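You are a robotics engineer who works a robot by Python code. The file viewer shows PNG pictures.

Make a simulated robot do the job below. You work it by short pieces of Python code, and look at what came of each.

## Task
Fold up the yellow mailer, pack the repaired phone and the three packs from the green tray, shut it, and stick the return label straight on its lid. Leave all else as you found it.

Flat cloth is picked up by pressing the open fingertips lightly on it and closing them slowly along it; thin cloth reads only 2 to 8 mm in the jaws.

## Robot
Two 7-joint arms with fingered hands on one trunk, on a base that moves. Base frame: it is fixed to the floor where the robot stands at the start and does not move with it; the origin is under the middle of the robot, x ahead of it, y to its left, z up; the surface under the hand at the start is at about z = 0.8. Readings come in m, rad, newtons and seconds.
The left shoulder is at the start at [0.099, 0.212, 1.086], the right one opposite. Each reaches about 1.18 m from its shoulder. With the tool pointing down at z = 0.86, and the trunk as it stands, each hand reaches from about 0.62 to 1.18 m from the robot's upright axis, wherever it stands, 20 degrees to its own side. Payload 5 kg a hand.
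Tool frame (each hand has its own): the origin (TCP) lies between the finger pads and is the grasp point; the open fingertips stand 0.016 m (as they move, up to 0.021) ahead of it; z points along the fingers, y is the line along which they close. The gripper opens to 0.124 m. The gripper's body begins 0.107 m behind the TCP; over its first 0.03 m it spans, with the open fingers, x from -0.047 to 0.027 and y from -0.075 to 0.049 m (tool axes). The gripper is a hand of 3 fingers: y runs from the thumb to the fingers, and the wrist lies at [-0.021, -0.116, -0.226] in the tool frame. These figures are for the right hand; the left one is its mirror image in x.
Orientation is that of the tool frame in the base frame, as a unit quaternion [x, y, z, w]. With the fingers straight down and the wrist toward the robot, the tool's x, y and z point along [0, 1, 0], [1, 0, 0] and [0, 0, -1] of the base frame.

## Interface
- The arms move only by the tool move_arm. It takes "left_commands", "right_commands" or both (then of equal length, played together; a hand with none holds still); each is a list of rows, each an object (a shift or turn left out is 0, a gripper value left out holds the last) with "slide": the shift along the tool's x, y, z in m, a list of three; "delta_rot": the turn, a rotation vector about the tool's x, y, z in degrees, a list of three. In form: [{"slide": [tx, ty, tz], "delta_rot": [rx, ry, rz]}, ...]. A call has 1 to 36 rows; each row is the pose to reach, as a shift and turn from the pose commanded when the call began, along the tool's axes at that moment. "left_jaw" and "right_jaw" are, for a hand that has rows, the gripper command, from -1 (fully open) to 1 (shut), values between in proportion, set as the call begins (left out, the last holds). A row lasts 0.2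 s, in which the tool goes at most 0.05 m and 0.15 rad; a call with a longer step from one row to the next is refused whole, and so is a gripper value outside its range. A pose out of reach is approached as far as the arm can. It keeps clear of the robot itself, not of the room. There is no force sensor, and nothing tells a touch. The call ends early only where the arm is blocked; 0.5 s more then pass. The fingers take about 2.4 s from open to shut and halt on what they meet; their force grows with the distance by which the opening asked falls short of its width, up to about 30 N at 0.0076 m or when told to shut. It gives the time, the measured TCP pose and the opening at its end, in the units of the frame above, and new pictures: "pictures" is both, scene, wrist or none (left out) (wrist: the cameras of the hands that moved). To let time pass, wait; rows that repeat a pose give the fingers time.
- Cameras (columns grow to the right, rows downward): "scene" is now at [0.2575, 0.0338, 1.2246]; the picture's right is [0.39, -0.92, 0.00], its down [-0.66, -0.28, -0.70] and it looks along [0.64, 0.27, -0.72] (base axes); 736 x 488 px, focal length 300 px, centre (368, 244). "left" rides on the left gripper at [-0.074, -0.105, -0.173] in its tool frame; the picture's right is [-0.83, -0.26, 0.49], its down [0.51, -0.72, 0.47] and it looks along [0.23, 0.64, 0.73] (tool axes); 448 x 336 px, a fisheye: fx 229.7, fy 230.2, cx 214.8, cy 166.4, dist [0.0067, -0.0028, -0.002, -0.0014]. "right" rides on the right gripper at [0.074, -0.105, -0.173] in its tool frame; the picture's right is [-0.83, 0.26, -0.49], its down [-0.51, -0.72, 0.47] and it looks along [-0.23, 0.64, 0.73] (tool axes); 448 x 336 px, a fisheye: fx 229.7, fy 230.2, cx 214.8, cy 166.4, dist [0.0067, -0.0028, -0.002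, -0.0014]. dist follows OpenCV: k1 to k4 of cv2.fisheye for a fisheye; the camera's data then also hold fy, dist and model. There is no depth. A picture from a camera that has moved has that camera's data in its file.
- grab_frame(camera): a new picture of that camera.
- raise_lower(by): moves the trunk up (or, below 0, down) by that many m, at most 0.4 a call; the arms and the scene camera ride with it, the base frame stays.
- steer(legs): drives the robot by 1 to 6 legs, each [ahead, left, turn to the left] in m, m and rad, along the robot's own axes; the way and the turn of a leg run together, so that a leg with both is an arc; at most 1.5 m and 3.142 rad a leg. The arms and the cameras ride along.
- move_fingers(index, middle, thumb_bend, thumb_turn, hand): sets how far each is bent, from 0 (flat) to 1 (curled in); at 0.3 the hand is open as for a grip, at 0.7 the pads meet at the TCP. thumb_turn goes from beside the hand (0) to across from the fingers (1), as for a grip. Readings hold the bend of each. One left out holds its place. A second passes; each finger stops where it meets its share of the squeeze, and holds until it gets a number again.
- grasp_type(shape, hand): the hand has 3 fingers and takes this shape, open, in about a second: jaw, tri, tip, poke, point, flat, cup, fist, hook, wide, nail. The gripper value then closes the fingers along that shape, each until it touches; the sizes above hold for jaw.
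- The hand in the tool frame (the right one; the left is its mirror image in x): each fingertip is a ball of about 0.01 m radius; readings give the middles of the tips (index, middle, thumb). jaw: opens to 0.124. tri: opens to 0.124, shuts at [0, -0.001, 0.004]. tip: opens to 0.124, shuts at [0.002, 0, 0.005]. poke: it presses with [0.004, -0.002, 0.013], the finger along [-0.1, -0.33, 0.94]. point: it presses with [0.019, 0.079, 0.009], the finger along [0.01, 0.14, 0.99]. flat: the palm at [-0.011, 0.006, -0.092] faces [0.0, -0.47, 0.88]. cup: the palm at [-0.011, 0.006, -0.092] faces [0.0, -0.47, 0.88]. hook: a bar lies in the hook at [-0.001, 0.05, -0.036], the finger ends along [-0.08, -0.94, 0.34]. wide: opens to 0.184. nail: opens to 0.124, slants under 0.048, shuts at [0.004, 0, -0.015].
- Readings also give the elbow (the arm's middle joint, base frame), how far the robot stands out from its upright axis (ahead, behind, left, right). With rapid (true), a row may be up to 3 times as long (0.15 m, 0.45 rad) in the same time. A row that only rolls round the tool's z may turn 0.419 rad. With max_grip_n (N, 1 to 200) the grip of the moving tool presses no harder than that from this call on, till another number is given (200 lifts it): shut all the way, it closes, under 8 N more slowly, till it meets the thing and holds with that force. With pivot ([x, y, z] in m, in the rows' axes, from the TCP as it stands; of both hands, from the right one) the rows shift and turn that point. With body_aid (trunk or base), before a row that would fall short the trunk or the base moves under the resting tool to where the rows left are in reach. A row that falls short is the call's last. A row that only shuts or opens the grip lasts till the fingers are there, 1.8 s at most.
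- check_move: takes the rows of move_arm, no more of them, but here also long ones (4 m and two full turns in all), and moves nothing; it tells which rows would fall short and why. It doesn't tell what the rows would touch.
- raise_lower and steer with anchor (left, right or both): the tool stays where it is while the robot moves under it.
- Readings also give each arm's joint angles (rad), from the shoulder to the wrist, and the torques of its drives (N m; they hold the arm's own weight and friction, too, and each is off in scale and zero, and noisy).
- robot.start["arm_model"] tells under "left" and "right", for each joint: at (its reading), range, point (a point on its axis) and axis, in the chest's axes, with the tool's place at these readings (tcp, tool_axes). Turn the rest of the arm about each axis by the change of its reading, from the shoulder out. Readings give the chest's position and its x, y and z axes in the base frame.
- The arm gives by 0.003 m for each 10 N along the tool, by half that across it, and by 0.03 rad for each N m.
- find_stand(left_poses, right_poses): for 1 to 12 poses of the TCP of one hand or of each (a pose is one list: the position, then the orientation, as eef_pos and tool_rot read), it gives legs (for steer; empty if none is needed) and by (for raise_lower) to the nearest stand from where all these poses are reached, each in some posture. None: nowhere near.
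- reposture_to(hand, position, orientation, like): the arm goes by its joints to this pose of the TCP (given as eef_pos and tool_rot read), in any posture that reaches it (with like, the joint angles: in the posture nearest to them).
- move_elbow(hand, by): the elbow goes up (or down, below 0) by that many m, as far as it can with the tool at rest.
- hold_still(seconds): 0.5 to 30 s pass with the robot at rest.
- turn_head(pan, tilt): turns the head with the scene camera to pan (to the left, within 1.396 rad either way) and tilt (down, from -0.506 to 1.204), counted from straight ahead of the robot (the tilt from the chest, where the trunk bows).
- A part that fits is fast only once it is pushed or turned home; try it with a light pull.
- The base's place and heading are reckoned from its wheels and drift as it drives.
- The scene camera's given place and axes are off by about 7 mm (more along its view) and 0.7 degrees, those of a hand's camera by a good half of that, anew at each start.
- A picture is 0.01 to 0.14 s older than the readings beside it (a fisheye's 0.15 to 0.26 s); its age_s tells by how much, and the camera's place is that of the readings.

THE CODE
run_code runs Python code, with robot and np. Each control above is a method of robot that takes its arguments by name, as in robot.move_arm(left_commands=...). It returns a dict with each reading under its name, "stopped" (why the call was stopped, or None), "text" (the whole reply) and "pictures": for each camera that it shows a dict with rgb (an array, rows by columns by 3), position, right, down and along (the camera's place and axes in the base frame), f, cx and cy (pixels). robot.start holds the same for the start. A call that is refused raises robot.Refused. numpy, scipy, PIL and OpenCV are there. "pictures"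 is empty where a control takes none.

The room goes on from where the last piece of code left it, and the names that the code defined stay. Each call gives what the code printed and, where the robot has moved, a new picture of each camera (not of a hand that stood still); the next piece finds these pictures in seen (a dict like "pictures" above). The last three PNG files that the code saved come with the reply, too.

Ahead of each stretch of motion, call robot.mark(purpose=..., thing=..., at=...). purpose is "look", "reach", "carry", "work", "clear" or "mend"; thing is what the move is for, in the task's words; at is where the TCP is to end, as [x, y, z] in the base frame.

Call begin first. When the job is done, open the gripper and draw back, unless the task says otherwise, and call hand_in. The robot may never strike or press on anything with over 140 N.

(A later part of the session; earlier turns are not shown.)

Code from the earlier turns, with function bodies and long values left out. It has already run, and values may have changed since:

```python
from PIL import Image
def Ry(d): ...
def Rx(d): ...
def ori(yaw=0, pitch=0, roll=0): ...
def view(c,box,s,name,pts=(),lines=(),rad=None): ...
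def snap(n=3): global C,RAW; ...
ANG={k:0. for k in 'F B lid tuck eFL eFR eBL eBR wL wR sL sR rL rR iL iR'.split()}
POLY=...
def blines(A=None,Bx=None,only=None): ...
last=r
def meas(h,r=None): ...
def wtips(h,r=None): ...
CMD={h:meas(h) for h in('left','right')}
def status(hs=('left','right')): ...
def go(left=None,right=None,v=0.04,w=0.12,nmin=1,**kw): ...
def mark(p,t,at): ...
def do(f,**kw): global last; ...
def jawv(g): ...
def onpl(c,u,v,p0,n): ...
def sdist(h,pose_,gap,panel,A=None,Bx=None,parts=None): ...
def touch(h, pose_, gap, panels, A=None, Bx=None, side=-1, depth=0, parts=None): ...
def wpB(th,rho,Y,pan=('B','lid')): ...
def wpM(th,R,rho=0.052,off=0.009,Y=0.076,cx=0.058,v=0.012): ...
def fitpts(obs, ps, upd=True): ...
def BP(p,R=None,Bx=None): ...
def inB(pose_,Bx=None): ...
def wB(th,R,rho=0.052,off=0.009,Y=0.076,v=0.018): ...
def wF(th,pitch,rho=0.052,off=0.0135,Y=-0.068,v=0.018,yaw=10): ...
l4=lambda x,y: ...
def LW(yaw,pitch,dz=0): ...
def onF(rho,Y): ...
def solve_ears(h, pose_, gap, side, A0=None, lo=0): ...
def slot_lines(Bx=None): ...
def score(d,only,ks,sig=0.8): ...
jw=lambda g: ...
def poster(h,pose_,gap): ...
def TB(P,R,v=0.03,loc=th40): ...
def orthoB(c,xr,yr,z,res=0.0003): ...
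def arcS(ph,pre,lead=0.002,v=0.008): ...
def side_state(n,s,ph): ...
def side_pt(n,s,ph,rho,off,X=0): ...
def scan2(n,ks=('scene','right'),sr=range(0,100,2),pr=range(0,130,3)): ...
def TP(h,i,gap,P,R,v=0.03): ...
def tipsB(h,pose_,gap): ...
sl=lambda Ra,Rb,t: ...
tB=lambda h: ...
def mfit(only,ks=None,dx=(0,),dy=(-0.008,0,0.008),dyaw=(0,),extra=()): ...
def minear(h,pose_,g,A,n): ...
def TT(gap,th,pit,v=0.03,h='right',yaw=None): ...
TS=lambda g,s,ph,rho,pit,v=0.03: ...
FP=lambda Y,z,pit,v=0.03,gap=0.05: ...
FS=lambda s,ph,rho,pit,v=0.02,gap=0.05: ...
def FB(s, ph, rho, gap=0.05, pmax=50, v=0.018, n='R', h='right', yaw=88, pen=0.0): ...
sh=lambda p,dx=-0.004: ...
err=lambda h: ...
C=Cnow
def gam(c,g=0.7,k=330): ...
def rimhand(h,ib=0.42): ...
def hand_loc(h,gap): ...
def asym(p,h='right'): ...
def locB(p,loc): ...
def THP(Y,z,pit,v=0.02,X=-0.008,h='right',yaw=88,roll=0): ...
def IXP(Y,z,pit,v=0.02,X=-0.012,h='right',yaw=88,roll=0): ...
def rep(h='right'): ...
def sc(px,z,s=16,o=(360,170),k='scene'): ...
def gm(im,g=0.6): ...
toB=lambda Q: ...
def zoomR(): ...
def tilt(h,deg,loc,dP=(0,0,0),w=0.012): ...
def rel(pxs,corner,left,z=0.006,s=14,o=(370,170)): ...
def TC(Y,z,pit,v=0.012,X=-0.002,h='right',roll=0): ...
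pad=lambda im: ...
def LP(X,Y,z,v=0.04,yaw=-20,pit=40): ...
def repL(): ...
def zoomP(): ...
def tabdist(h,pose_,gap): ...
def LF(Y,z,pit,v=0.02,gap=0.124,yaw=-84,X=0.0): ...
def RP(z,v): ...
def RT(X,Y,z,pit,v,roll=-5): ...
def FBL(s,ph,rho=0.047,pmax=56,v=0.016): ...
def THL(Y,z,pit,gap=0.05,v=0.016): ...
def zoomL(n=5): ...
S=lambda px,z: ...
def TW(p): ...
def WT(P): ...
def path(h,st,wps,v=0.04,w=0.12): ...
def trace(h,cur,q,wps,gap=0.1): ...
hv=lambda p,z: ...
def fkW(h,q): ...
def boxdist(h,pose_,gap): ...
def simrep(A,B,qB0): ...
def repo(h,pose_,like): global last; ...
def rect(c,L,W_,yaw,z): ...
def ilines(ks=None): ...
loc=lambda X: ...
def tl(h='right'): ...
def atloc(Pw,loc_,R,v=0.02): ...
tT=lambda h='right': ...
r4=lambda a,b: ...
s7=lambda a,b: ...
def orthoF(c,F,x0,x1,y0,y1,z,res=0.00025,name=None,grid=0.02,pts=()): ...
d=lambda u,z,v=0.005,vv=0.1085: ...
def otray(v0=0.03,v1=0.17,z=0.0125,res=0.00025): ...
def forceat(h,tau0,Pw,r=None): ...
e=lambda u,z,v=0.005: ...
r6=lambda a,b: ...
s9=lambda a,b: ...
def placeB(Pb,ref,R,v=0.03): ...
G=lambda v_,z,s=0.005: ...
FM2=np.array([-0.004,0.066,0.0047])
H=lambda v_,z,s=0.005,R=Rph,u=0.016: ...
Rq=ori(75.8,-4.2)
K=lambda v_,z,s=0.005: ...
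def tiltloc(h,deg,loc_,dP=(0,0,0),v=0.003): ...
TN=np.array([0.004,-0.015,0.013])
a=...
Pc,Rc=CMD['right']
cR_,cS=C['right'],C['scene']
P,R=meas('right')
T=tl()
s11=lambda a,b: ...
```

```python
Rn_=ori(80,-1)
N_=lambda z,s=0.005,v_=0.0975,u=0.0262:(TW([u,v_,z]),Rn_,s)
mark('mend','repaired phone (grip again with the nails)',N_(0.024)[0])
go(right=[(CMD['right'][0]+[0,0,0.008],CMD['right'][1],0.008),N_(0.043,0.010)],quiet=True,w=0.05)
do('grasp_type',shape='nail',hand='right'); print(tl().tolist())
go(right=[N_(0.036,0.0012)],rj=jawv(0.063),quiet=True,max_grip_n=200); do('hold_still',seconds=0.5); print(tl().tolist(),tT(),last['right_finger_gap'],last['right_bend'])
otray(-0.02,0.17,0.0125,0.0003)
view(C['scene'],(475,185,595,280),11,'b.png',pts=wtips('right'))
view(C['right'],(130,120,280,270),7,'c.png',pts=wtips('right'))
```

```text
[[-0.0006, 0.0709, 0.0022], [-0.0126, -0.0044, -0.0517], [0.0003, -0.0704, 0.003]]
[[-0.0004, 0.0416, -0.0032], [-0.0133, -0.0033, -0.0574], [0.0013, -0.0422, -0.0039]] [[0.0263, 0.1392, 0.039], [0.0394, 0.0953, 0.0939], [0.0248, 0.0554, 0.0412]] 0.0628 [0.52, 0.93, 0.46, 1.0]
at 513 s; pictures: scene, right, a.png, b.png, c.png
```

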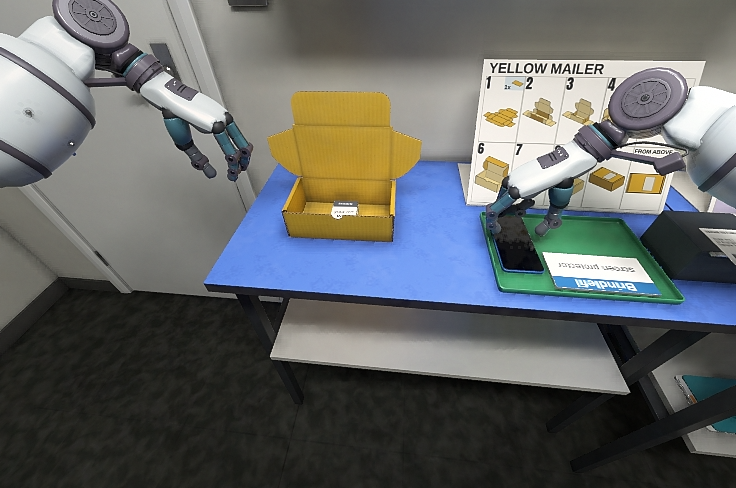

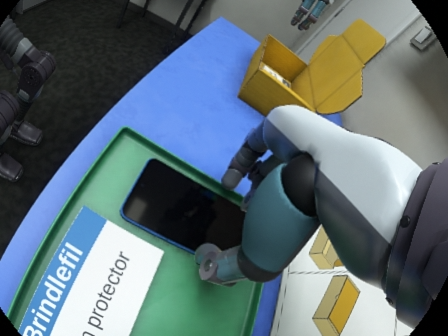

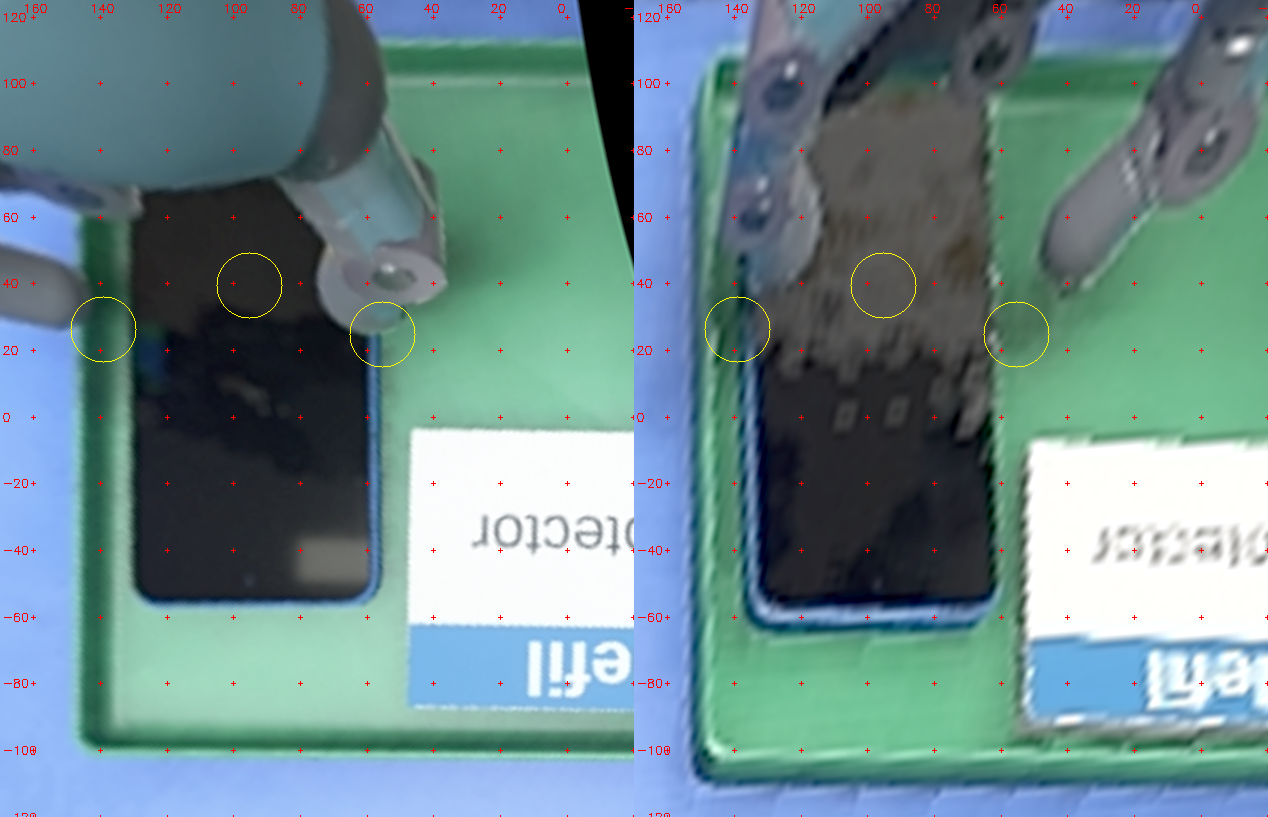

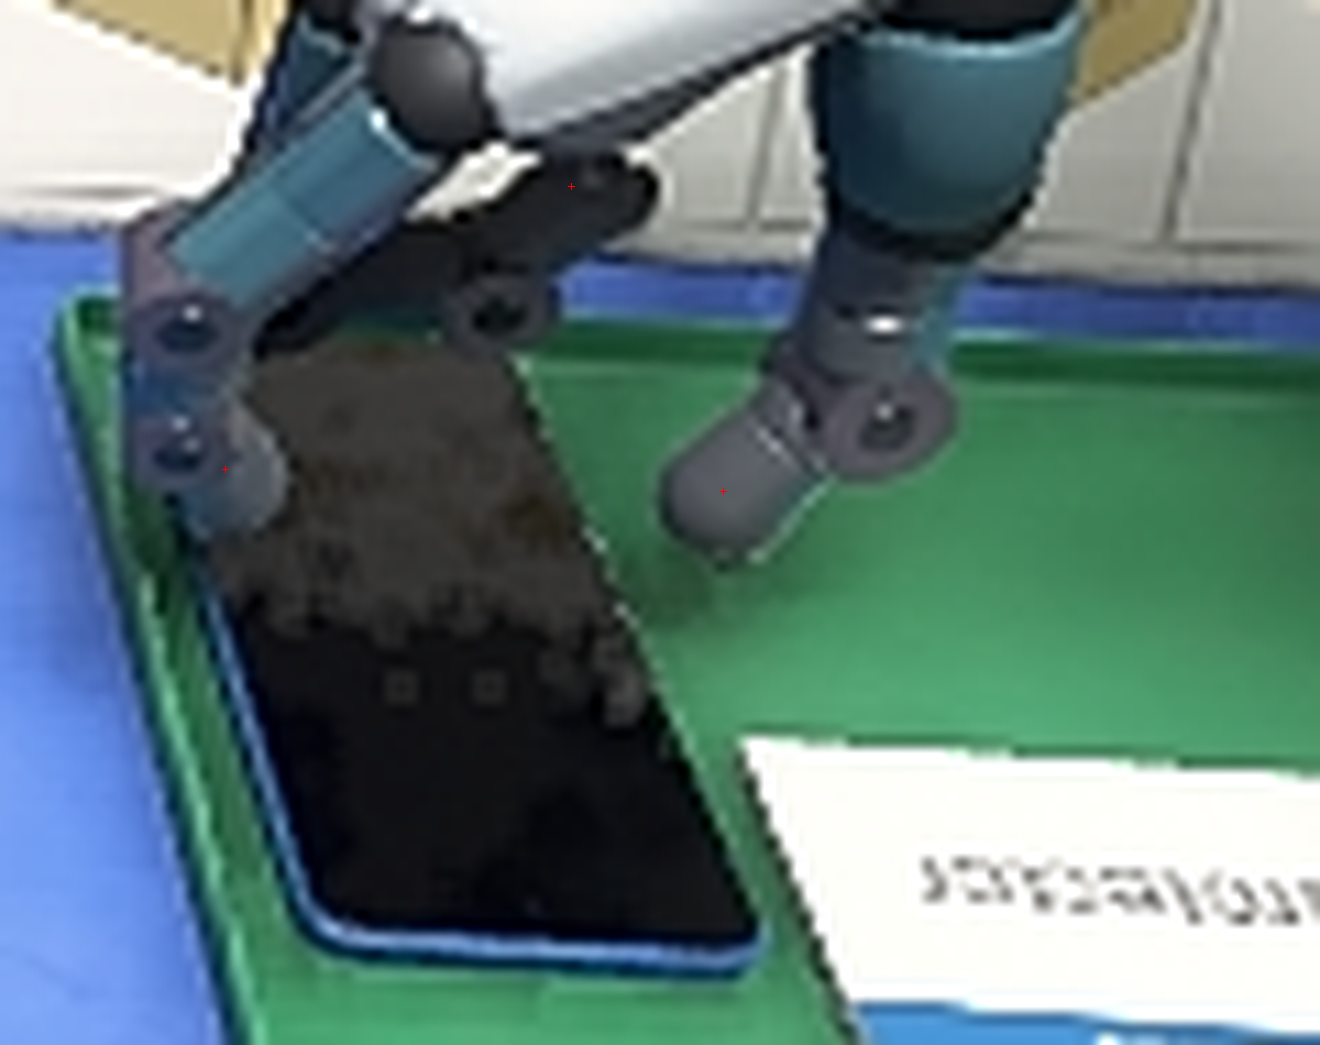

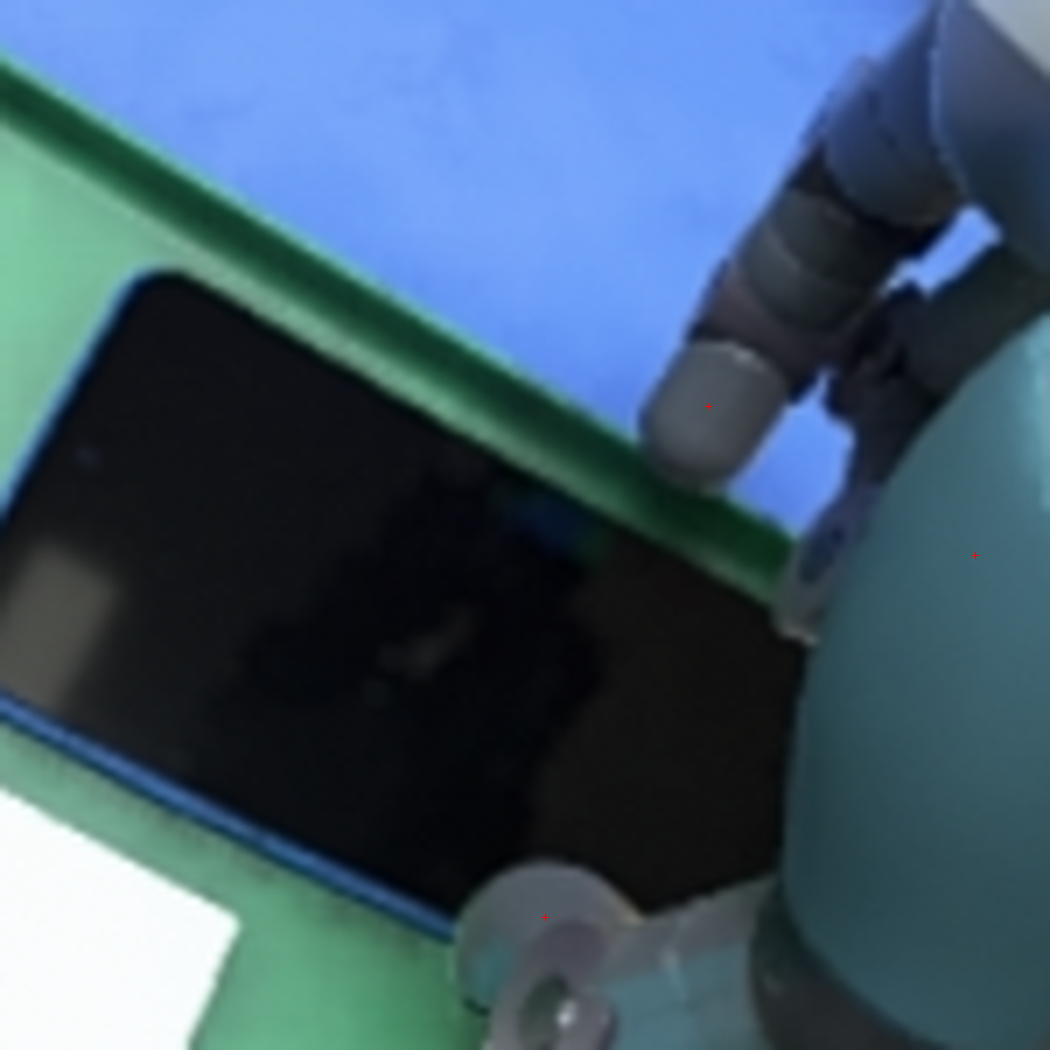

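```python
Rn_=ori(80,-1.2)
N_=lambda z,s=0.005,v_=0.0958,u=0.0228:(TW([u,v_,z]),Rn_,s)
mark('reach','repaired phone',N_(0.014)[0])
go(right=[N_(0.022,0.007),N_(0.0138,0.004)],quiet=True); print(tT(),(err('right')*1000).round(1))
go(right=[N_(0.0128)],rj=1,max_grip_n=20,nmin=5,quiet=True); do('hold_still',seconds=0.5); print(tT(),(err('right')*1000).round(1),last['right_finger_gap'],tl().tolist())
snap(4); view(C['scene'],(475,185,595,280),11,'b.png',pts=wtips('right')); view(C['right'],(130,120,280,270),7,'c.png',pts=wtips('right'))
```

```text
[[0.0221, 0.1363, 0.0211], [0.0362, 0.0928, 0.0768], [0.0218, 0.0533, 0.0237]] [ 0.1 -0.3  5.6]
[[0.0208, 0.1345, 0.021], [0.035, 0.0927, 0.0851], [0.0216, 0.0542, 0.0241]] [-0.4 -0.8  3. ] 0.0591 [[0.0016, 0.0394, -0.0058], [-0.0125, -0.0033, -0.0693], [0.001, -0.0409, -0.0077]]
at 516 s; pictures: scene, right, b.png, c.png
```

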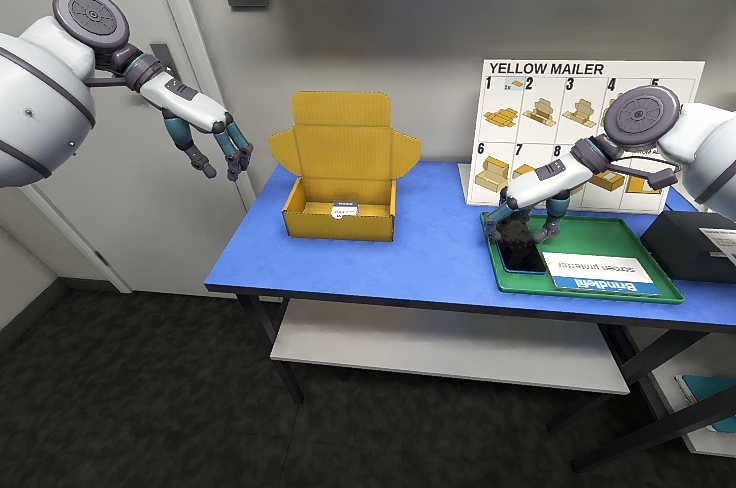

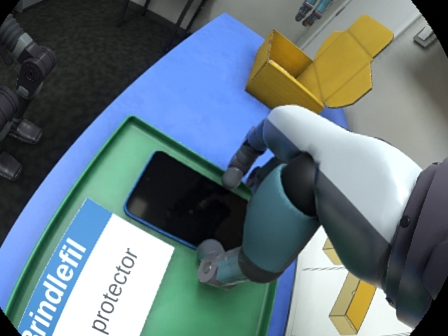

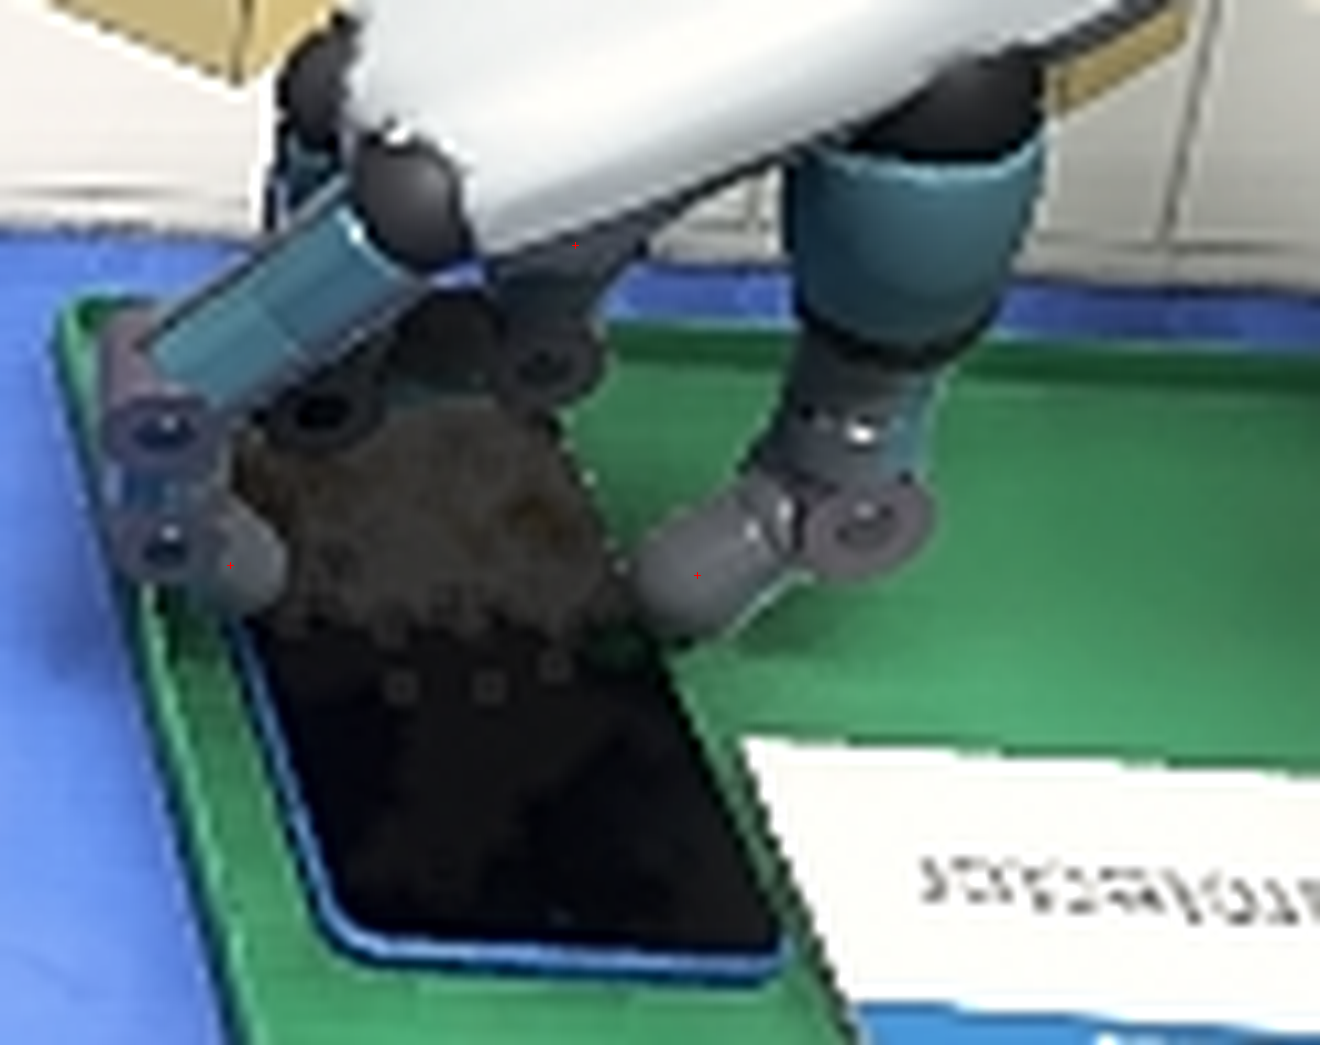

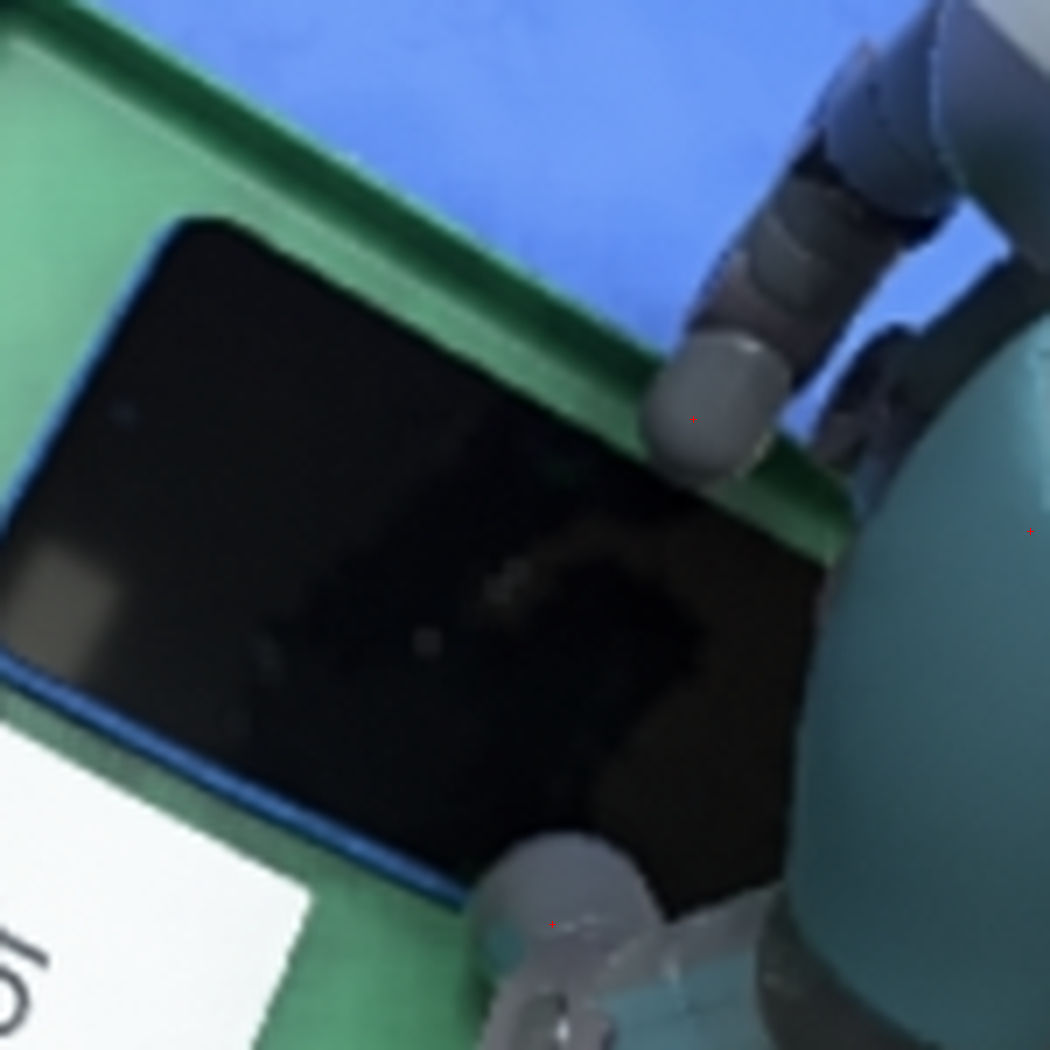

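```python
mark('carry','repaired phone',BP([0,0,0.05])[0])
go(right=[N_(0.021,0.003),N_(0.028,0.004)],quiet=True); print(tT(),last['right_finger_gap'],tl().tolist())
do('hold_still',seconds=1.5); print(tT(),(err('right')*1000).round(1),last['right_finger_gap'],tl().tolist())
snap(5); view(C['scene'],(475,185,595,280),11,'b.png',pts=wtips('right')); view(C['right'],(115,130,285,290),6,'c.png',pts=wtips('right'))
```

```text
[[0.0191, 0.1356, 0.0334], [0.0339, 0.094, 0.0978], [0.0204, 0.0552, 0.037]] 0.0591 [[0.0019, 0.0396, -0.0057], [-0.0125, -0.0033, -0.0693], [0.001, -0.0409, -0.0077]]
[[0.0197, 0.1351, 0.0332], [0.0341, 0.0954, 0.0987], [0.0192, 0.0566, 0.0363]] [-1.2  0.6 -0. ] 0.0591 [[0.0017, 0.0389, -0.006], [-0.0124, -0.0022, -0.0707], [0.0025, -0.0397, -0.0075]]
at 519 s; pictures: scene, right, b.png, c.png
```

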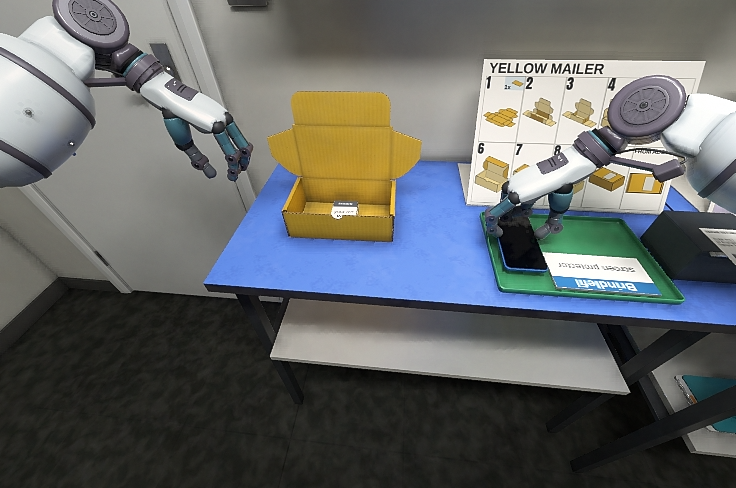

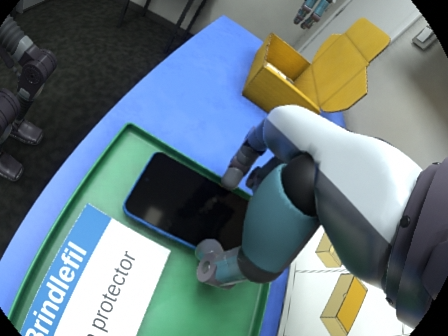

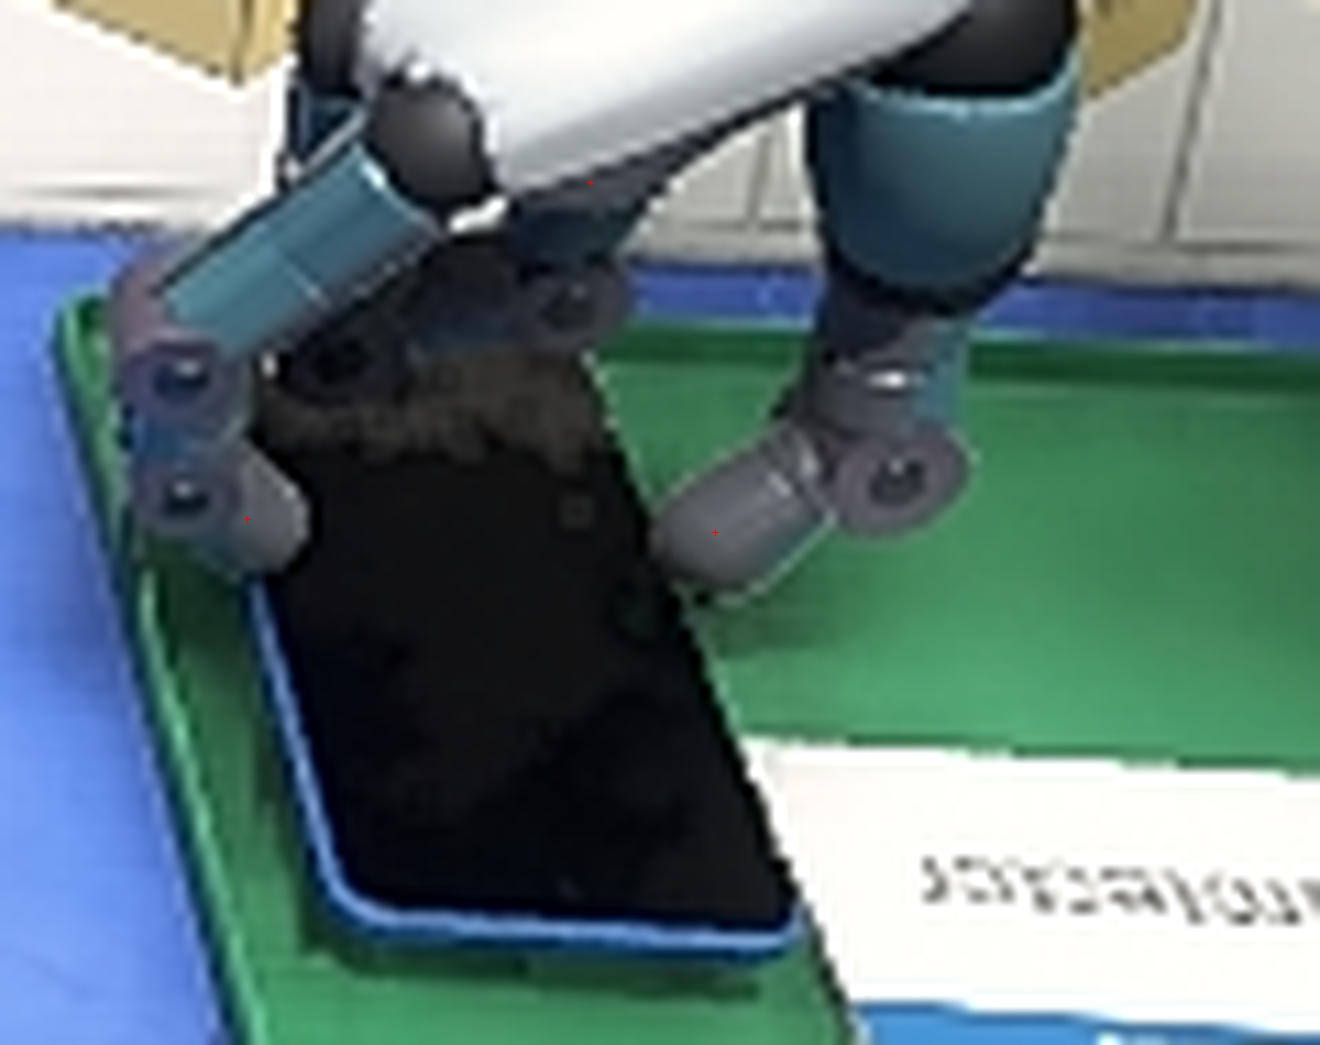

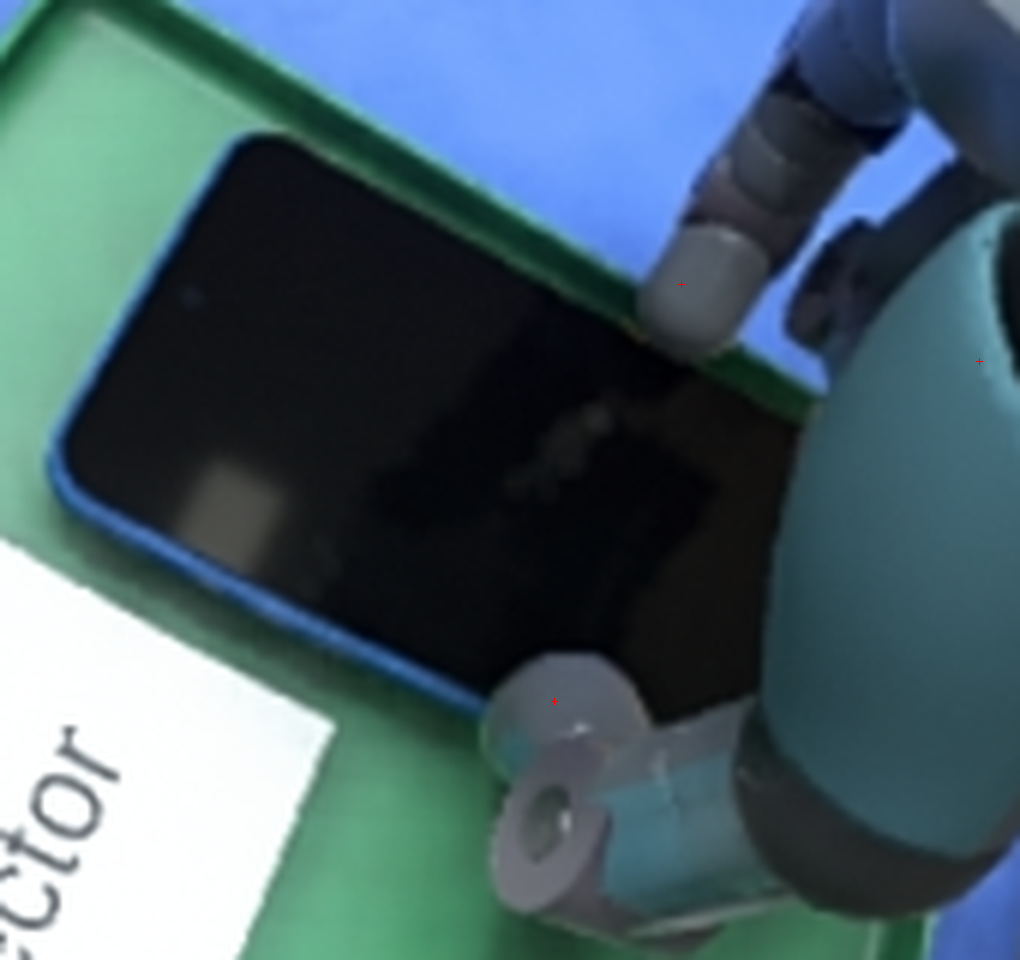

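```python
cR_,cS=C['right'],C['scene']; P,R=meas('right')
for nm,uv,x in (('ix DIP',(185,497),0.0017+0.011),('ix PIP',(182,378),0.0017+0.012),('th IP',(897,480),0.0025+0.013),('md PIP',(335,357),-0.001),('md DIP',(570,300),-0.001),('ix MCP',(420,130),0.012)):
    X=onpl(cS,*s11(*uv),P+R@[x,0,0],R[:,0]); print(nm,loc(X))
# fit the phone's top outline in both cameras
def rrect(L,Wd,r,n=6):
    out=[]
    for (a,b),t0 in (((1,1),0),((-1,1),90),((-1,-1),180),((1,-1),270)):
        for t in np.radians(np.linspace(t0,t0+90,n)): out.append([a*(L/2-r)+r*np.cos(t),b*(Wd/2-r)+r*np.sin(t),0])
    return np.array(out)
O=rrect(0.153,0.071,0.008)
def phl(c,Rr):
    V=(O@Rr.T+c)@R.T+P; return [(V[i],V[(i+1)%len(V)]) for i in range(len(V))]
for tilt in (0,3.5):
    L=phl(np.array([0.0,-0.001,0.0045]),Ry(-tilt))
    view(cS,(475,185,595,280),9,'a%d.png'%int(tilt),lines=L); view(cR_,(115,130,285,290),5,'b%d.png'%int(tilt),lines=L)
ims=[np.array(Image.open(n)) for n in ('a0.png','b0.png','a3.png','b3.png')]
pad=lambda im:np.pad(im,((0,855-im.shape[0]),(0,0),(0,0)))
Image.fromarray(np.hstack([pad(ims[0]),pad(ims[1])])).save('a.png'); Image.fromarray(np.hstack([pad(ims[2]),pad(ims[3])])).save('b.png'); view(cR_,(115,130,285,290),2,'c.png')
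```

```text
ix DIP [0.0127 0.0488 0.0058]
ix PIP [ 0.0137  0.0567 -0.0231]
th IP [ 0.0155 -0.0657 -0.0073]
md PIP [-0.001   0.0262 -0.0165]
md DIP [-0.001  -0.0086 -0.0312]
ix MCP [ 0.012   0.0324 -0.0761]
at 519 s; pictures: a.png, b.png, c.png
```

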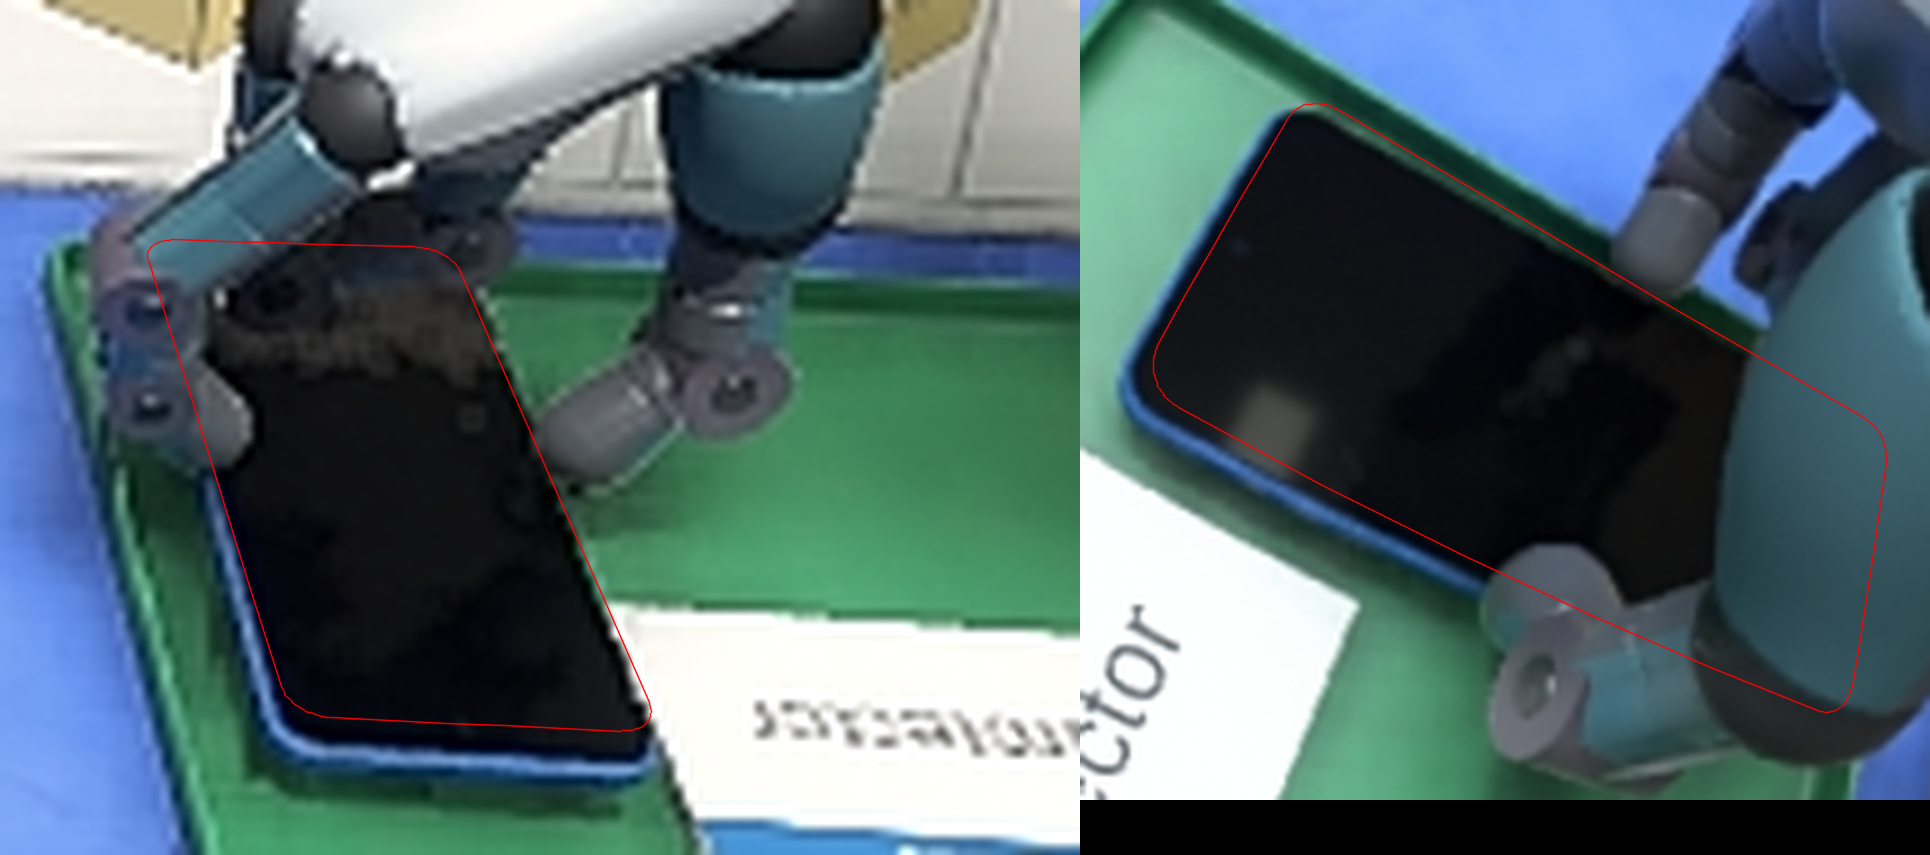

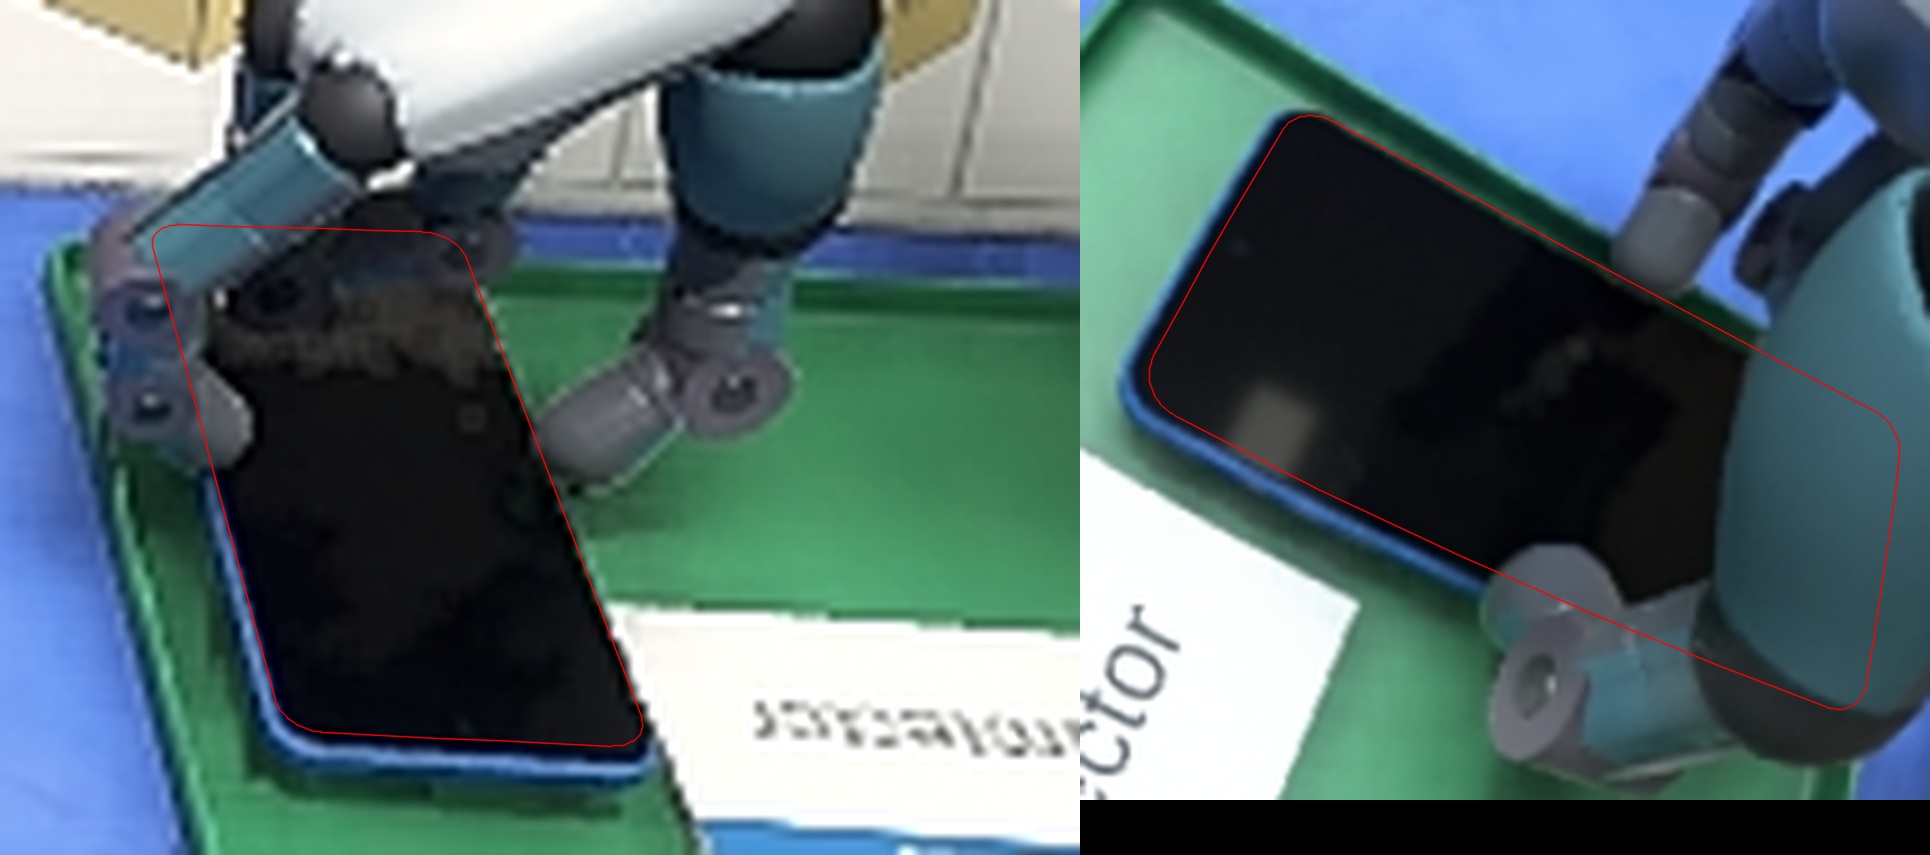

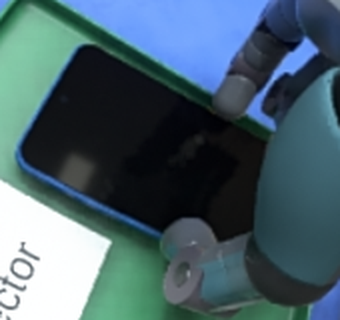

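```python
c0=C['right']['rgb'].astype(float)
do('hold_still',seconds=1.0); snap(5); c1=C['right']['rgb'].astype(float)
a=view(dict(C['right'],rgb=c0),(115,145,175,225),10,None); b=view(C['right'],(115,145,175,225),10,None)
dif=np.clip(128+3*(b.astype(float)-a),0,255).astype(np.uint8)
Image.fromarray(np.hstack([a,b,dif])).save('a.png'); print(last['right_finger_gap'],tl().tolist())
```

```text
0.0591 [[0.0017, 0.0389, -0.006], [-0.0124, -0.0022, -0.0707], [0.0025, -0.0397, -0.0075]]
at 520 s; pictures: scene, a.png
```

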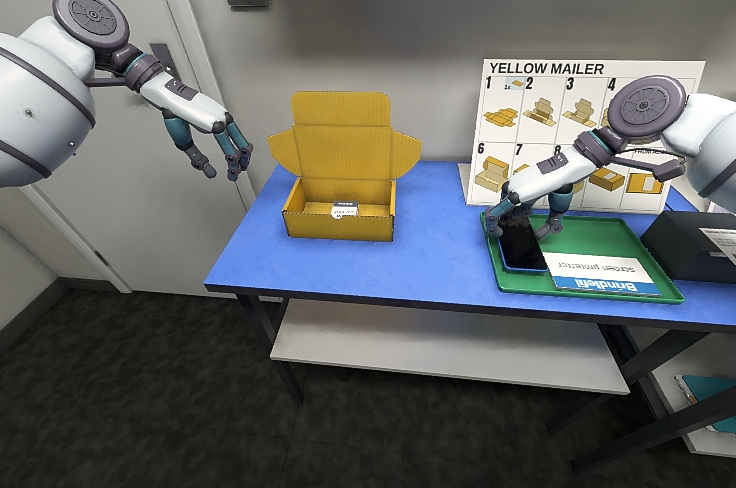

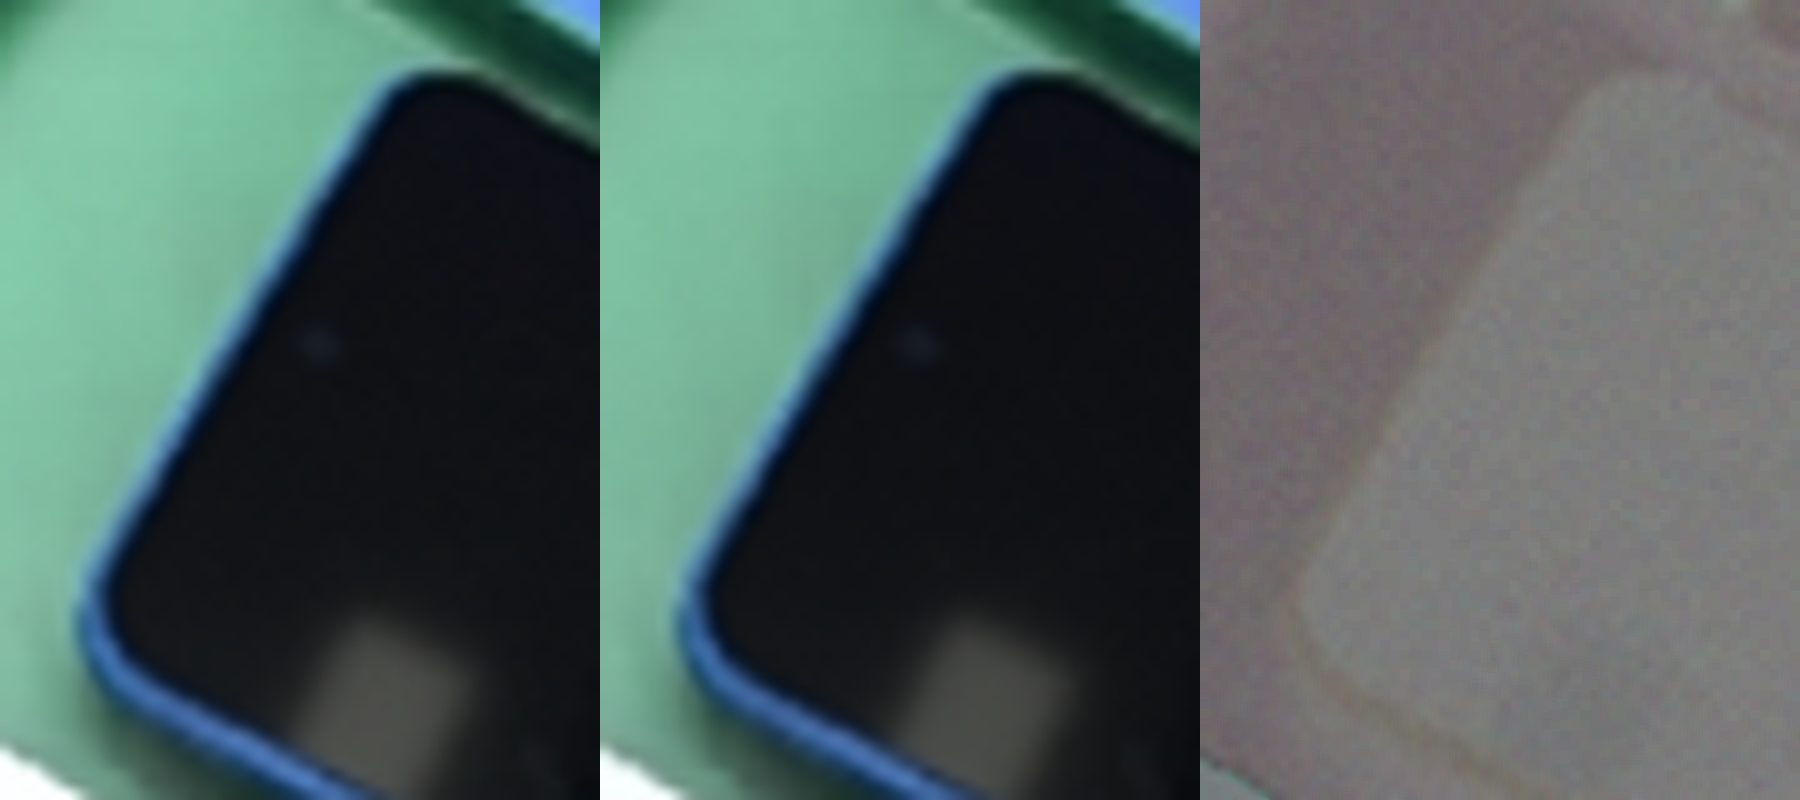

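```python
import linecache
snap(3)
status()
view(C['scene'],(150,60,650,400),3,'a.png',lines=blines())
view(C['left'],(0,0,448,336),3,'b.png')
view(C['right'],(0,0,448,336),3,'c.png')
print(ANG); print({k:np.round(v,3).tolist() for k,v in POLY.items()})
```

```text
left tcp [0.0605 0.2357 0.1261] err mm [ 0.9 -1.6  1.1] rot err deg [ 0.1 -0.   0. ] gap 0.0264 bend [0.61, 0.62, 0.61, 1.0]
   tips [[0.0503, 0.2145, 0.1205], [0.0739, 0.2115, 0.1227], [0.0632, 0.258, 0.1235]] q [ 1.89  0.74 -0.9   1.38  1.82 -1.65 -1.1 ] tau [32.76, 6.87, 17.76, 8.06, 1.32, 0.61, 0.51] elbow [-0.3   0.51  0.19]
right tcp [-0.0738 -0.3338  0.028 ] err mm [-1.2  0.6 -0. ] rot err deg [0.1 0.1 0.1] gap 0.0591 bend [0.55, 1.0, 0.44, 1.0]
   tips [[-0.0687, -0.2951, 0.0332], [-0.0615, -0.3368, 0.0987], [-0.083, -0.3723, 0.0363]] q [ 1.82  1.23 -1.17  1.82  1.93 -1.22 -0.88] tau [31.5, 11.74, 19.2, 1.43, 1.22, 0.73, -0.09] elbow [-0.46 -0.66  0.23]
{'F': 90, 'B': 89.5, 'lid': 0, 'tuck': 2, 'eFL': 90, 'eFR': 90, 'eBL': 90, 'eBR': 90, 'wL': 0.0, 'wR': 0.0, 'sL': 90, 'sR': 90, 'rL': 82, 'rR': 82, 'iL': 98, 'iR': 98}
{'base': [[-0.062, -0.108], [-0.062, 0.108], [0.062, 0.108], [0.062, -0.108]], 'F': [[-0.062, -0.105], [-0.128, -0.105], [-0.128, -0.01], [-0.119, -0.005], [-0.119, 0.005], [-0.128, 0.01], [-0.128, 0.105], [-0.062, 0.105]], 'B': [[0.062, -0.105], [0.128, -0.105], [0.128, 0.105], [0.062, 0.105]], 'lid': [[0.128, -0.096], [0.246, -0.096], [0.246, 0.096], [0.128, 0.096]], 'tuck': [[0.246, -0.092], [0.289, -0.092], [0.301, -0.087], [0.306, -0.074], [0.306, 0.074], [0.301, 0.087], [0.289, 0.092], [0.246, 0.092]], 'eFL': [[-0.064, 0.105], [-0.064, 0.162], [-0.112, 0.162], [-0.124, 0.139], [-0.126, 0.105]], 'eBL': [[0.064, 0.105], [0.064, 0.162], [0.112, 0.162], [0.124, 0.139], [0.126, 0.105]],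 'wL': [[0.13, 0.096], [0.135, 0.112], [0.147, 0.128], [0.165, 0.144], [0.183, 0.155], [0.221, 0.155], [0.24, 0.096]], 'sL': [[-0.062, 0.108], [-0.062, 0.176], [0.062, 0.176], [0.062, 0.108]], 'rL': [[-0.057, 0.176], [-0.057, 0.183], [0.057, 0.183], [0.057, 0.176]], 'iL': [[-0.057, 0.183], [-0.056, 0.249], [0.056, 0.249], [0.057, 0.183]], 'eFR': [[-0.064, -0.105], [-0.064, -0.162], [-0.112, -0.162], [-0.124, -0.139], [-0.126, -0.105]], 'eBR': [[0.064, -0.105], [0.064, -0.162], [0.112, -0.162], [0.124, -0.139], [0.126, -0.105]], 'wR': [[0.13, -0.096], [0.135, -0.112], [0.147, -0.128], [0.165, -0.144], [0.183, -0.155], [0.221, -0.155], [0.24, -0.096]], 'sR': [[-0.062, -0.108], [-0.062, -0.176], [0.062, -0.176], [0.062, -0.108]], 'rR': [[-0.057, -0.176], [-0.057, -0.183], [0.057, -0.183], [0.057, -0.176]], 'iR': [[-0.057, -0.183], [-0.056, -0.249], [0.056, -0.249], [0.057, -0.183]]}
at 520 s; pictures: a.png, b.png, c.png
```

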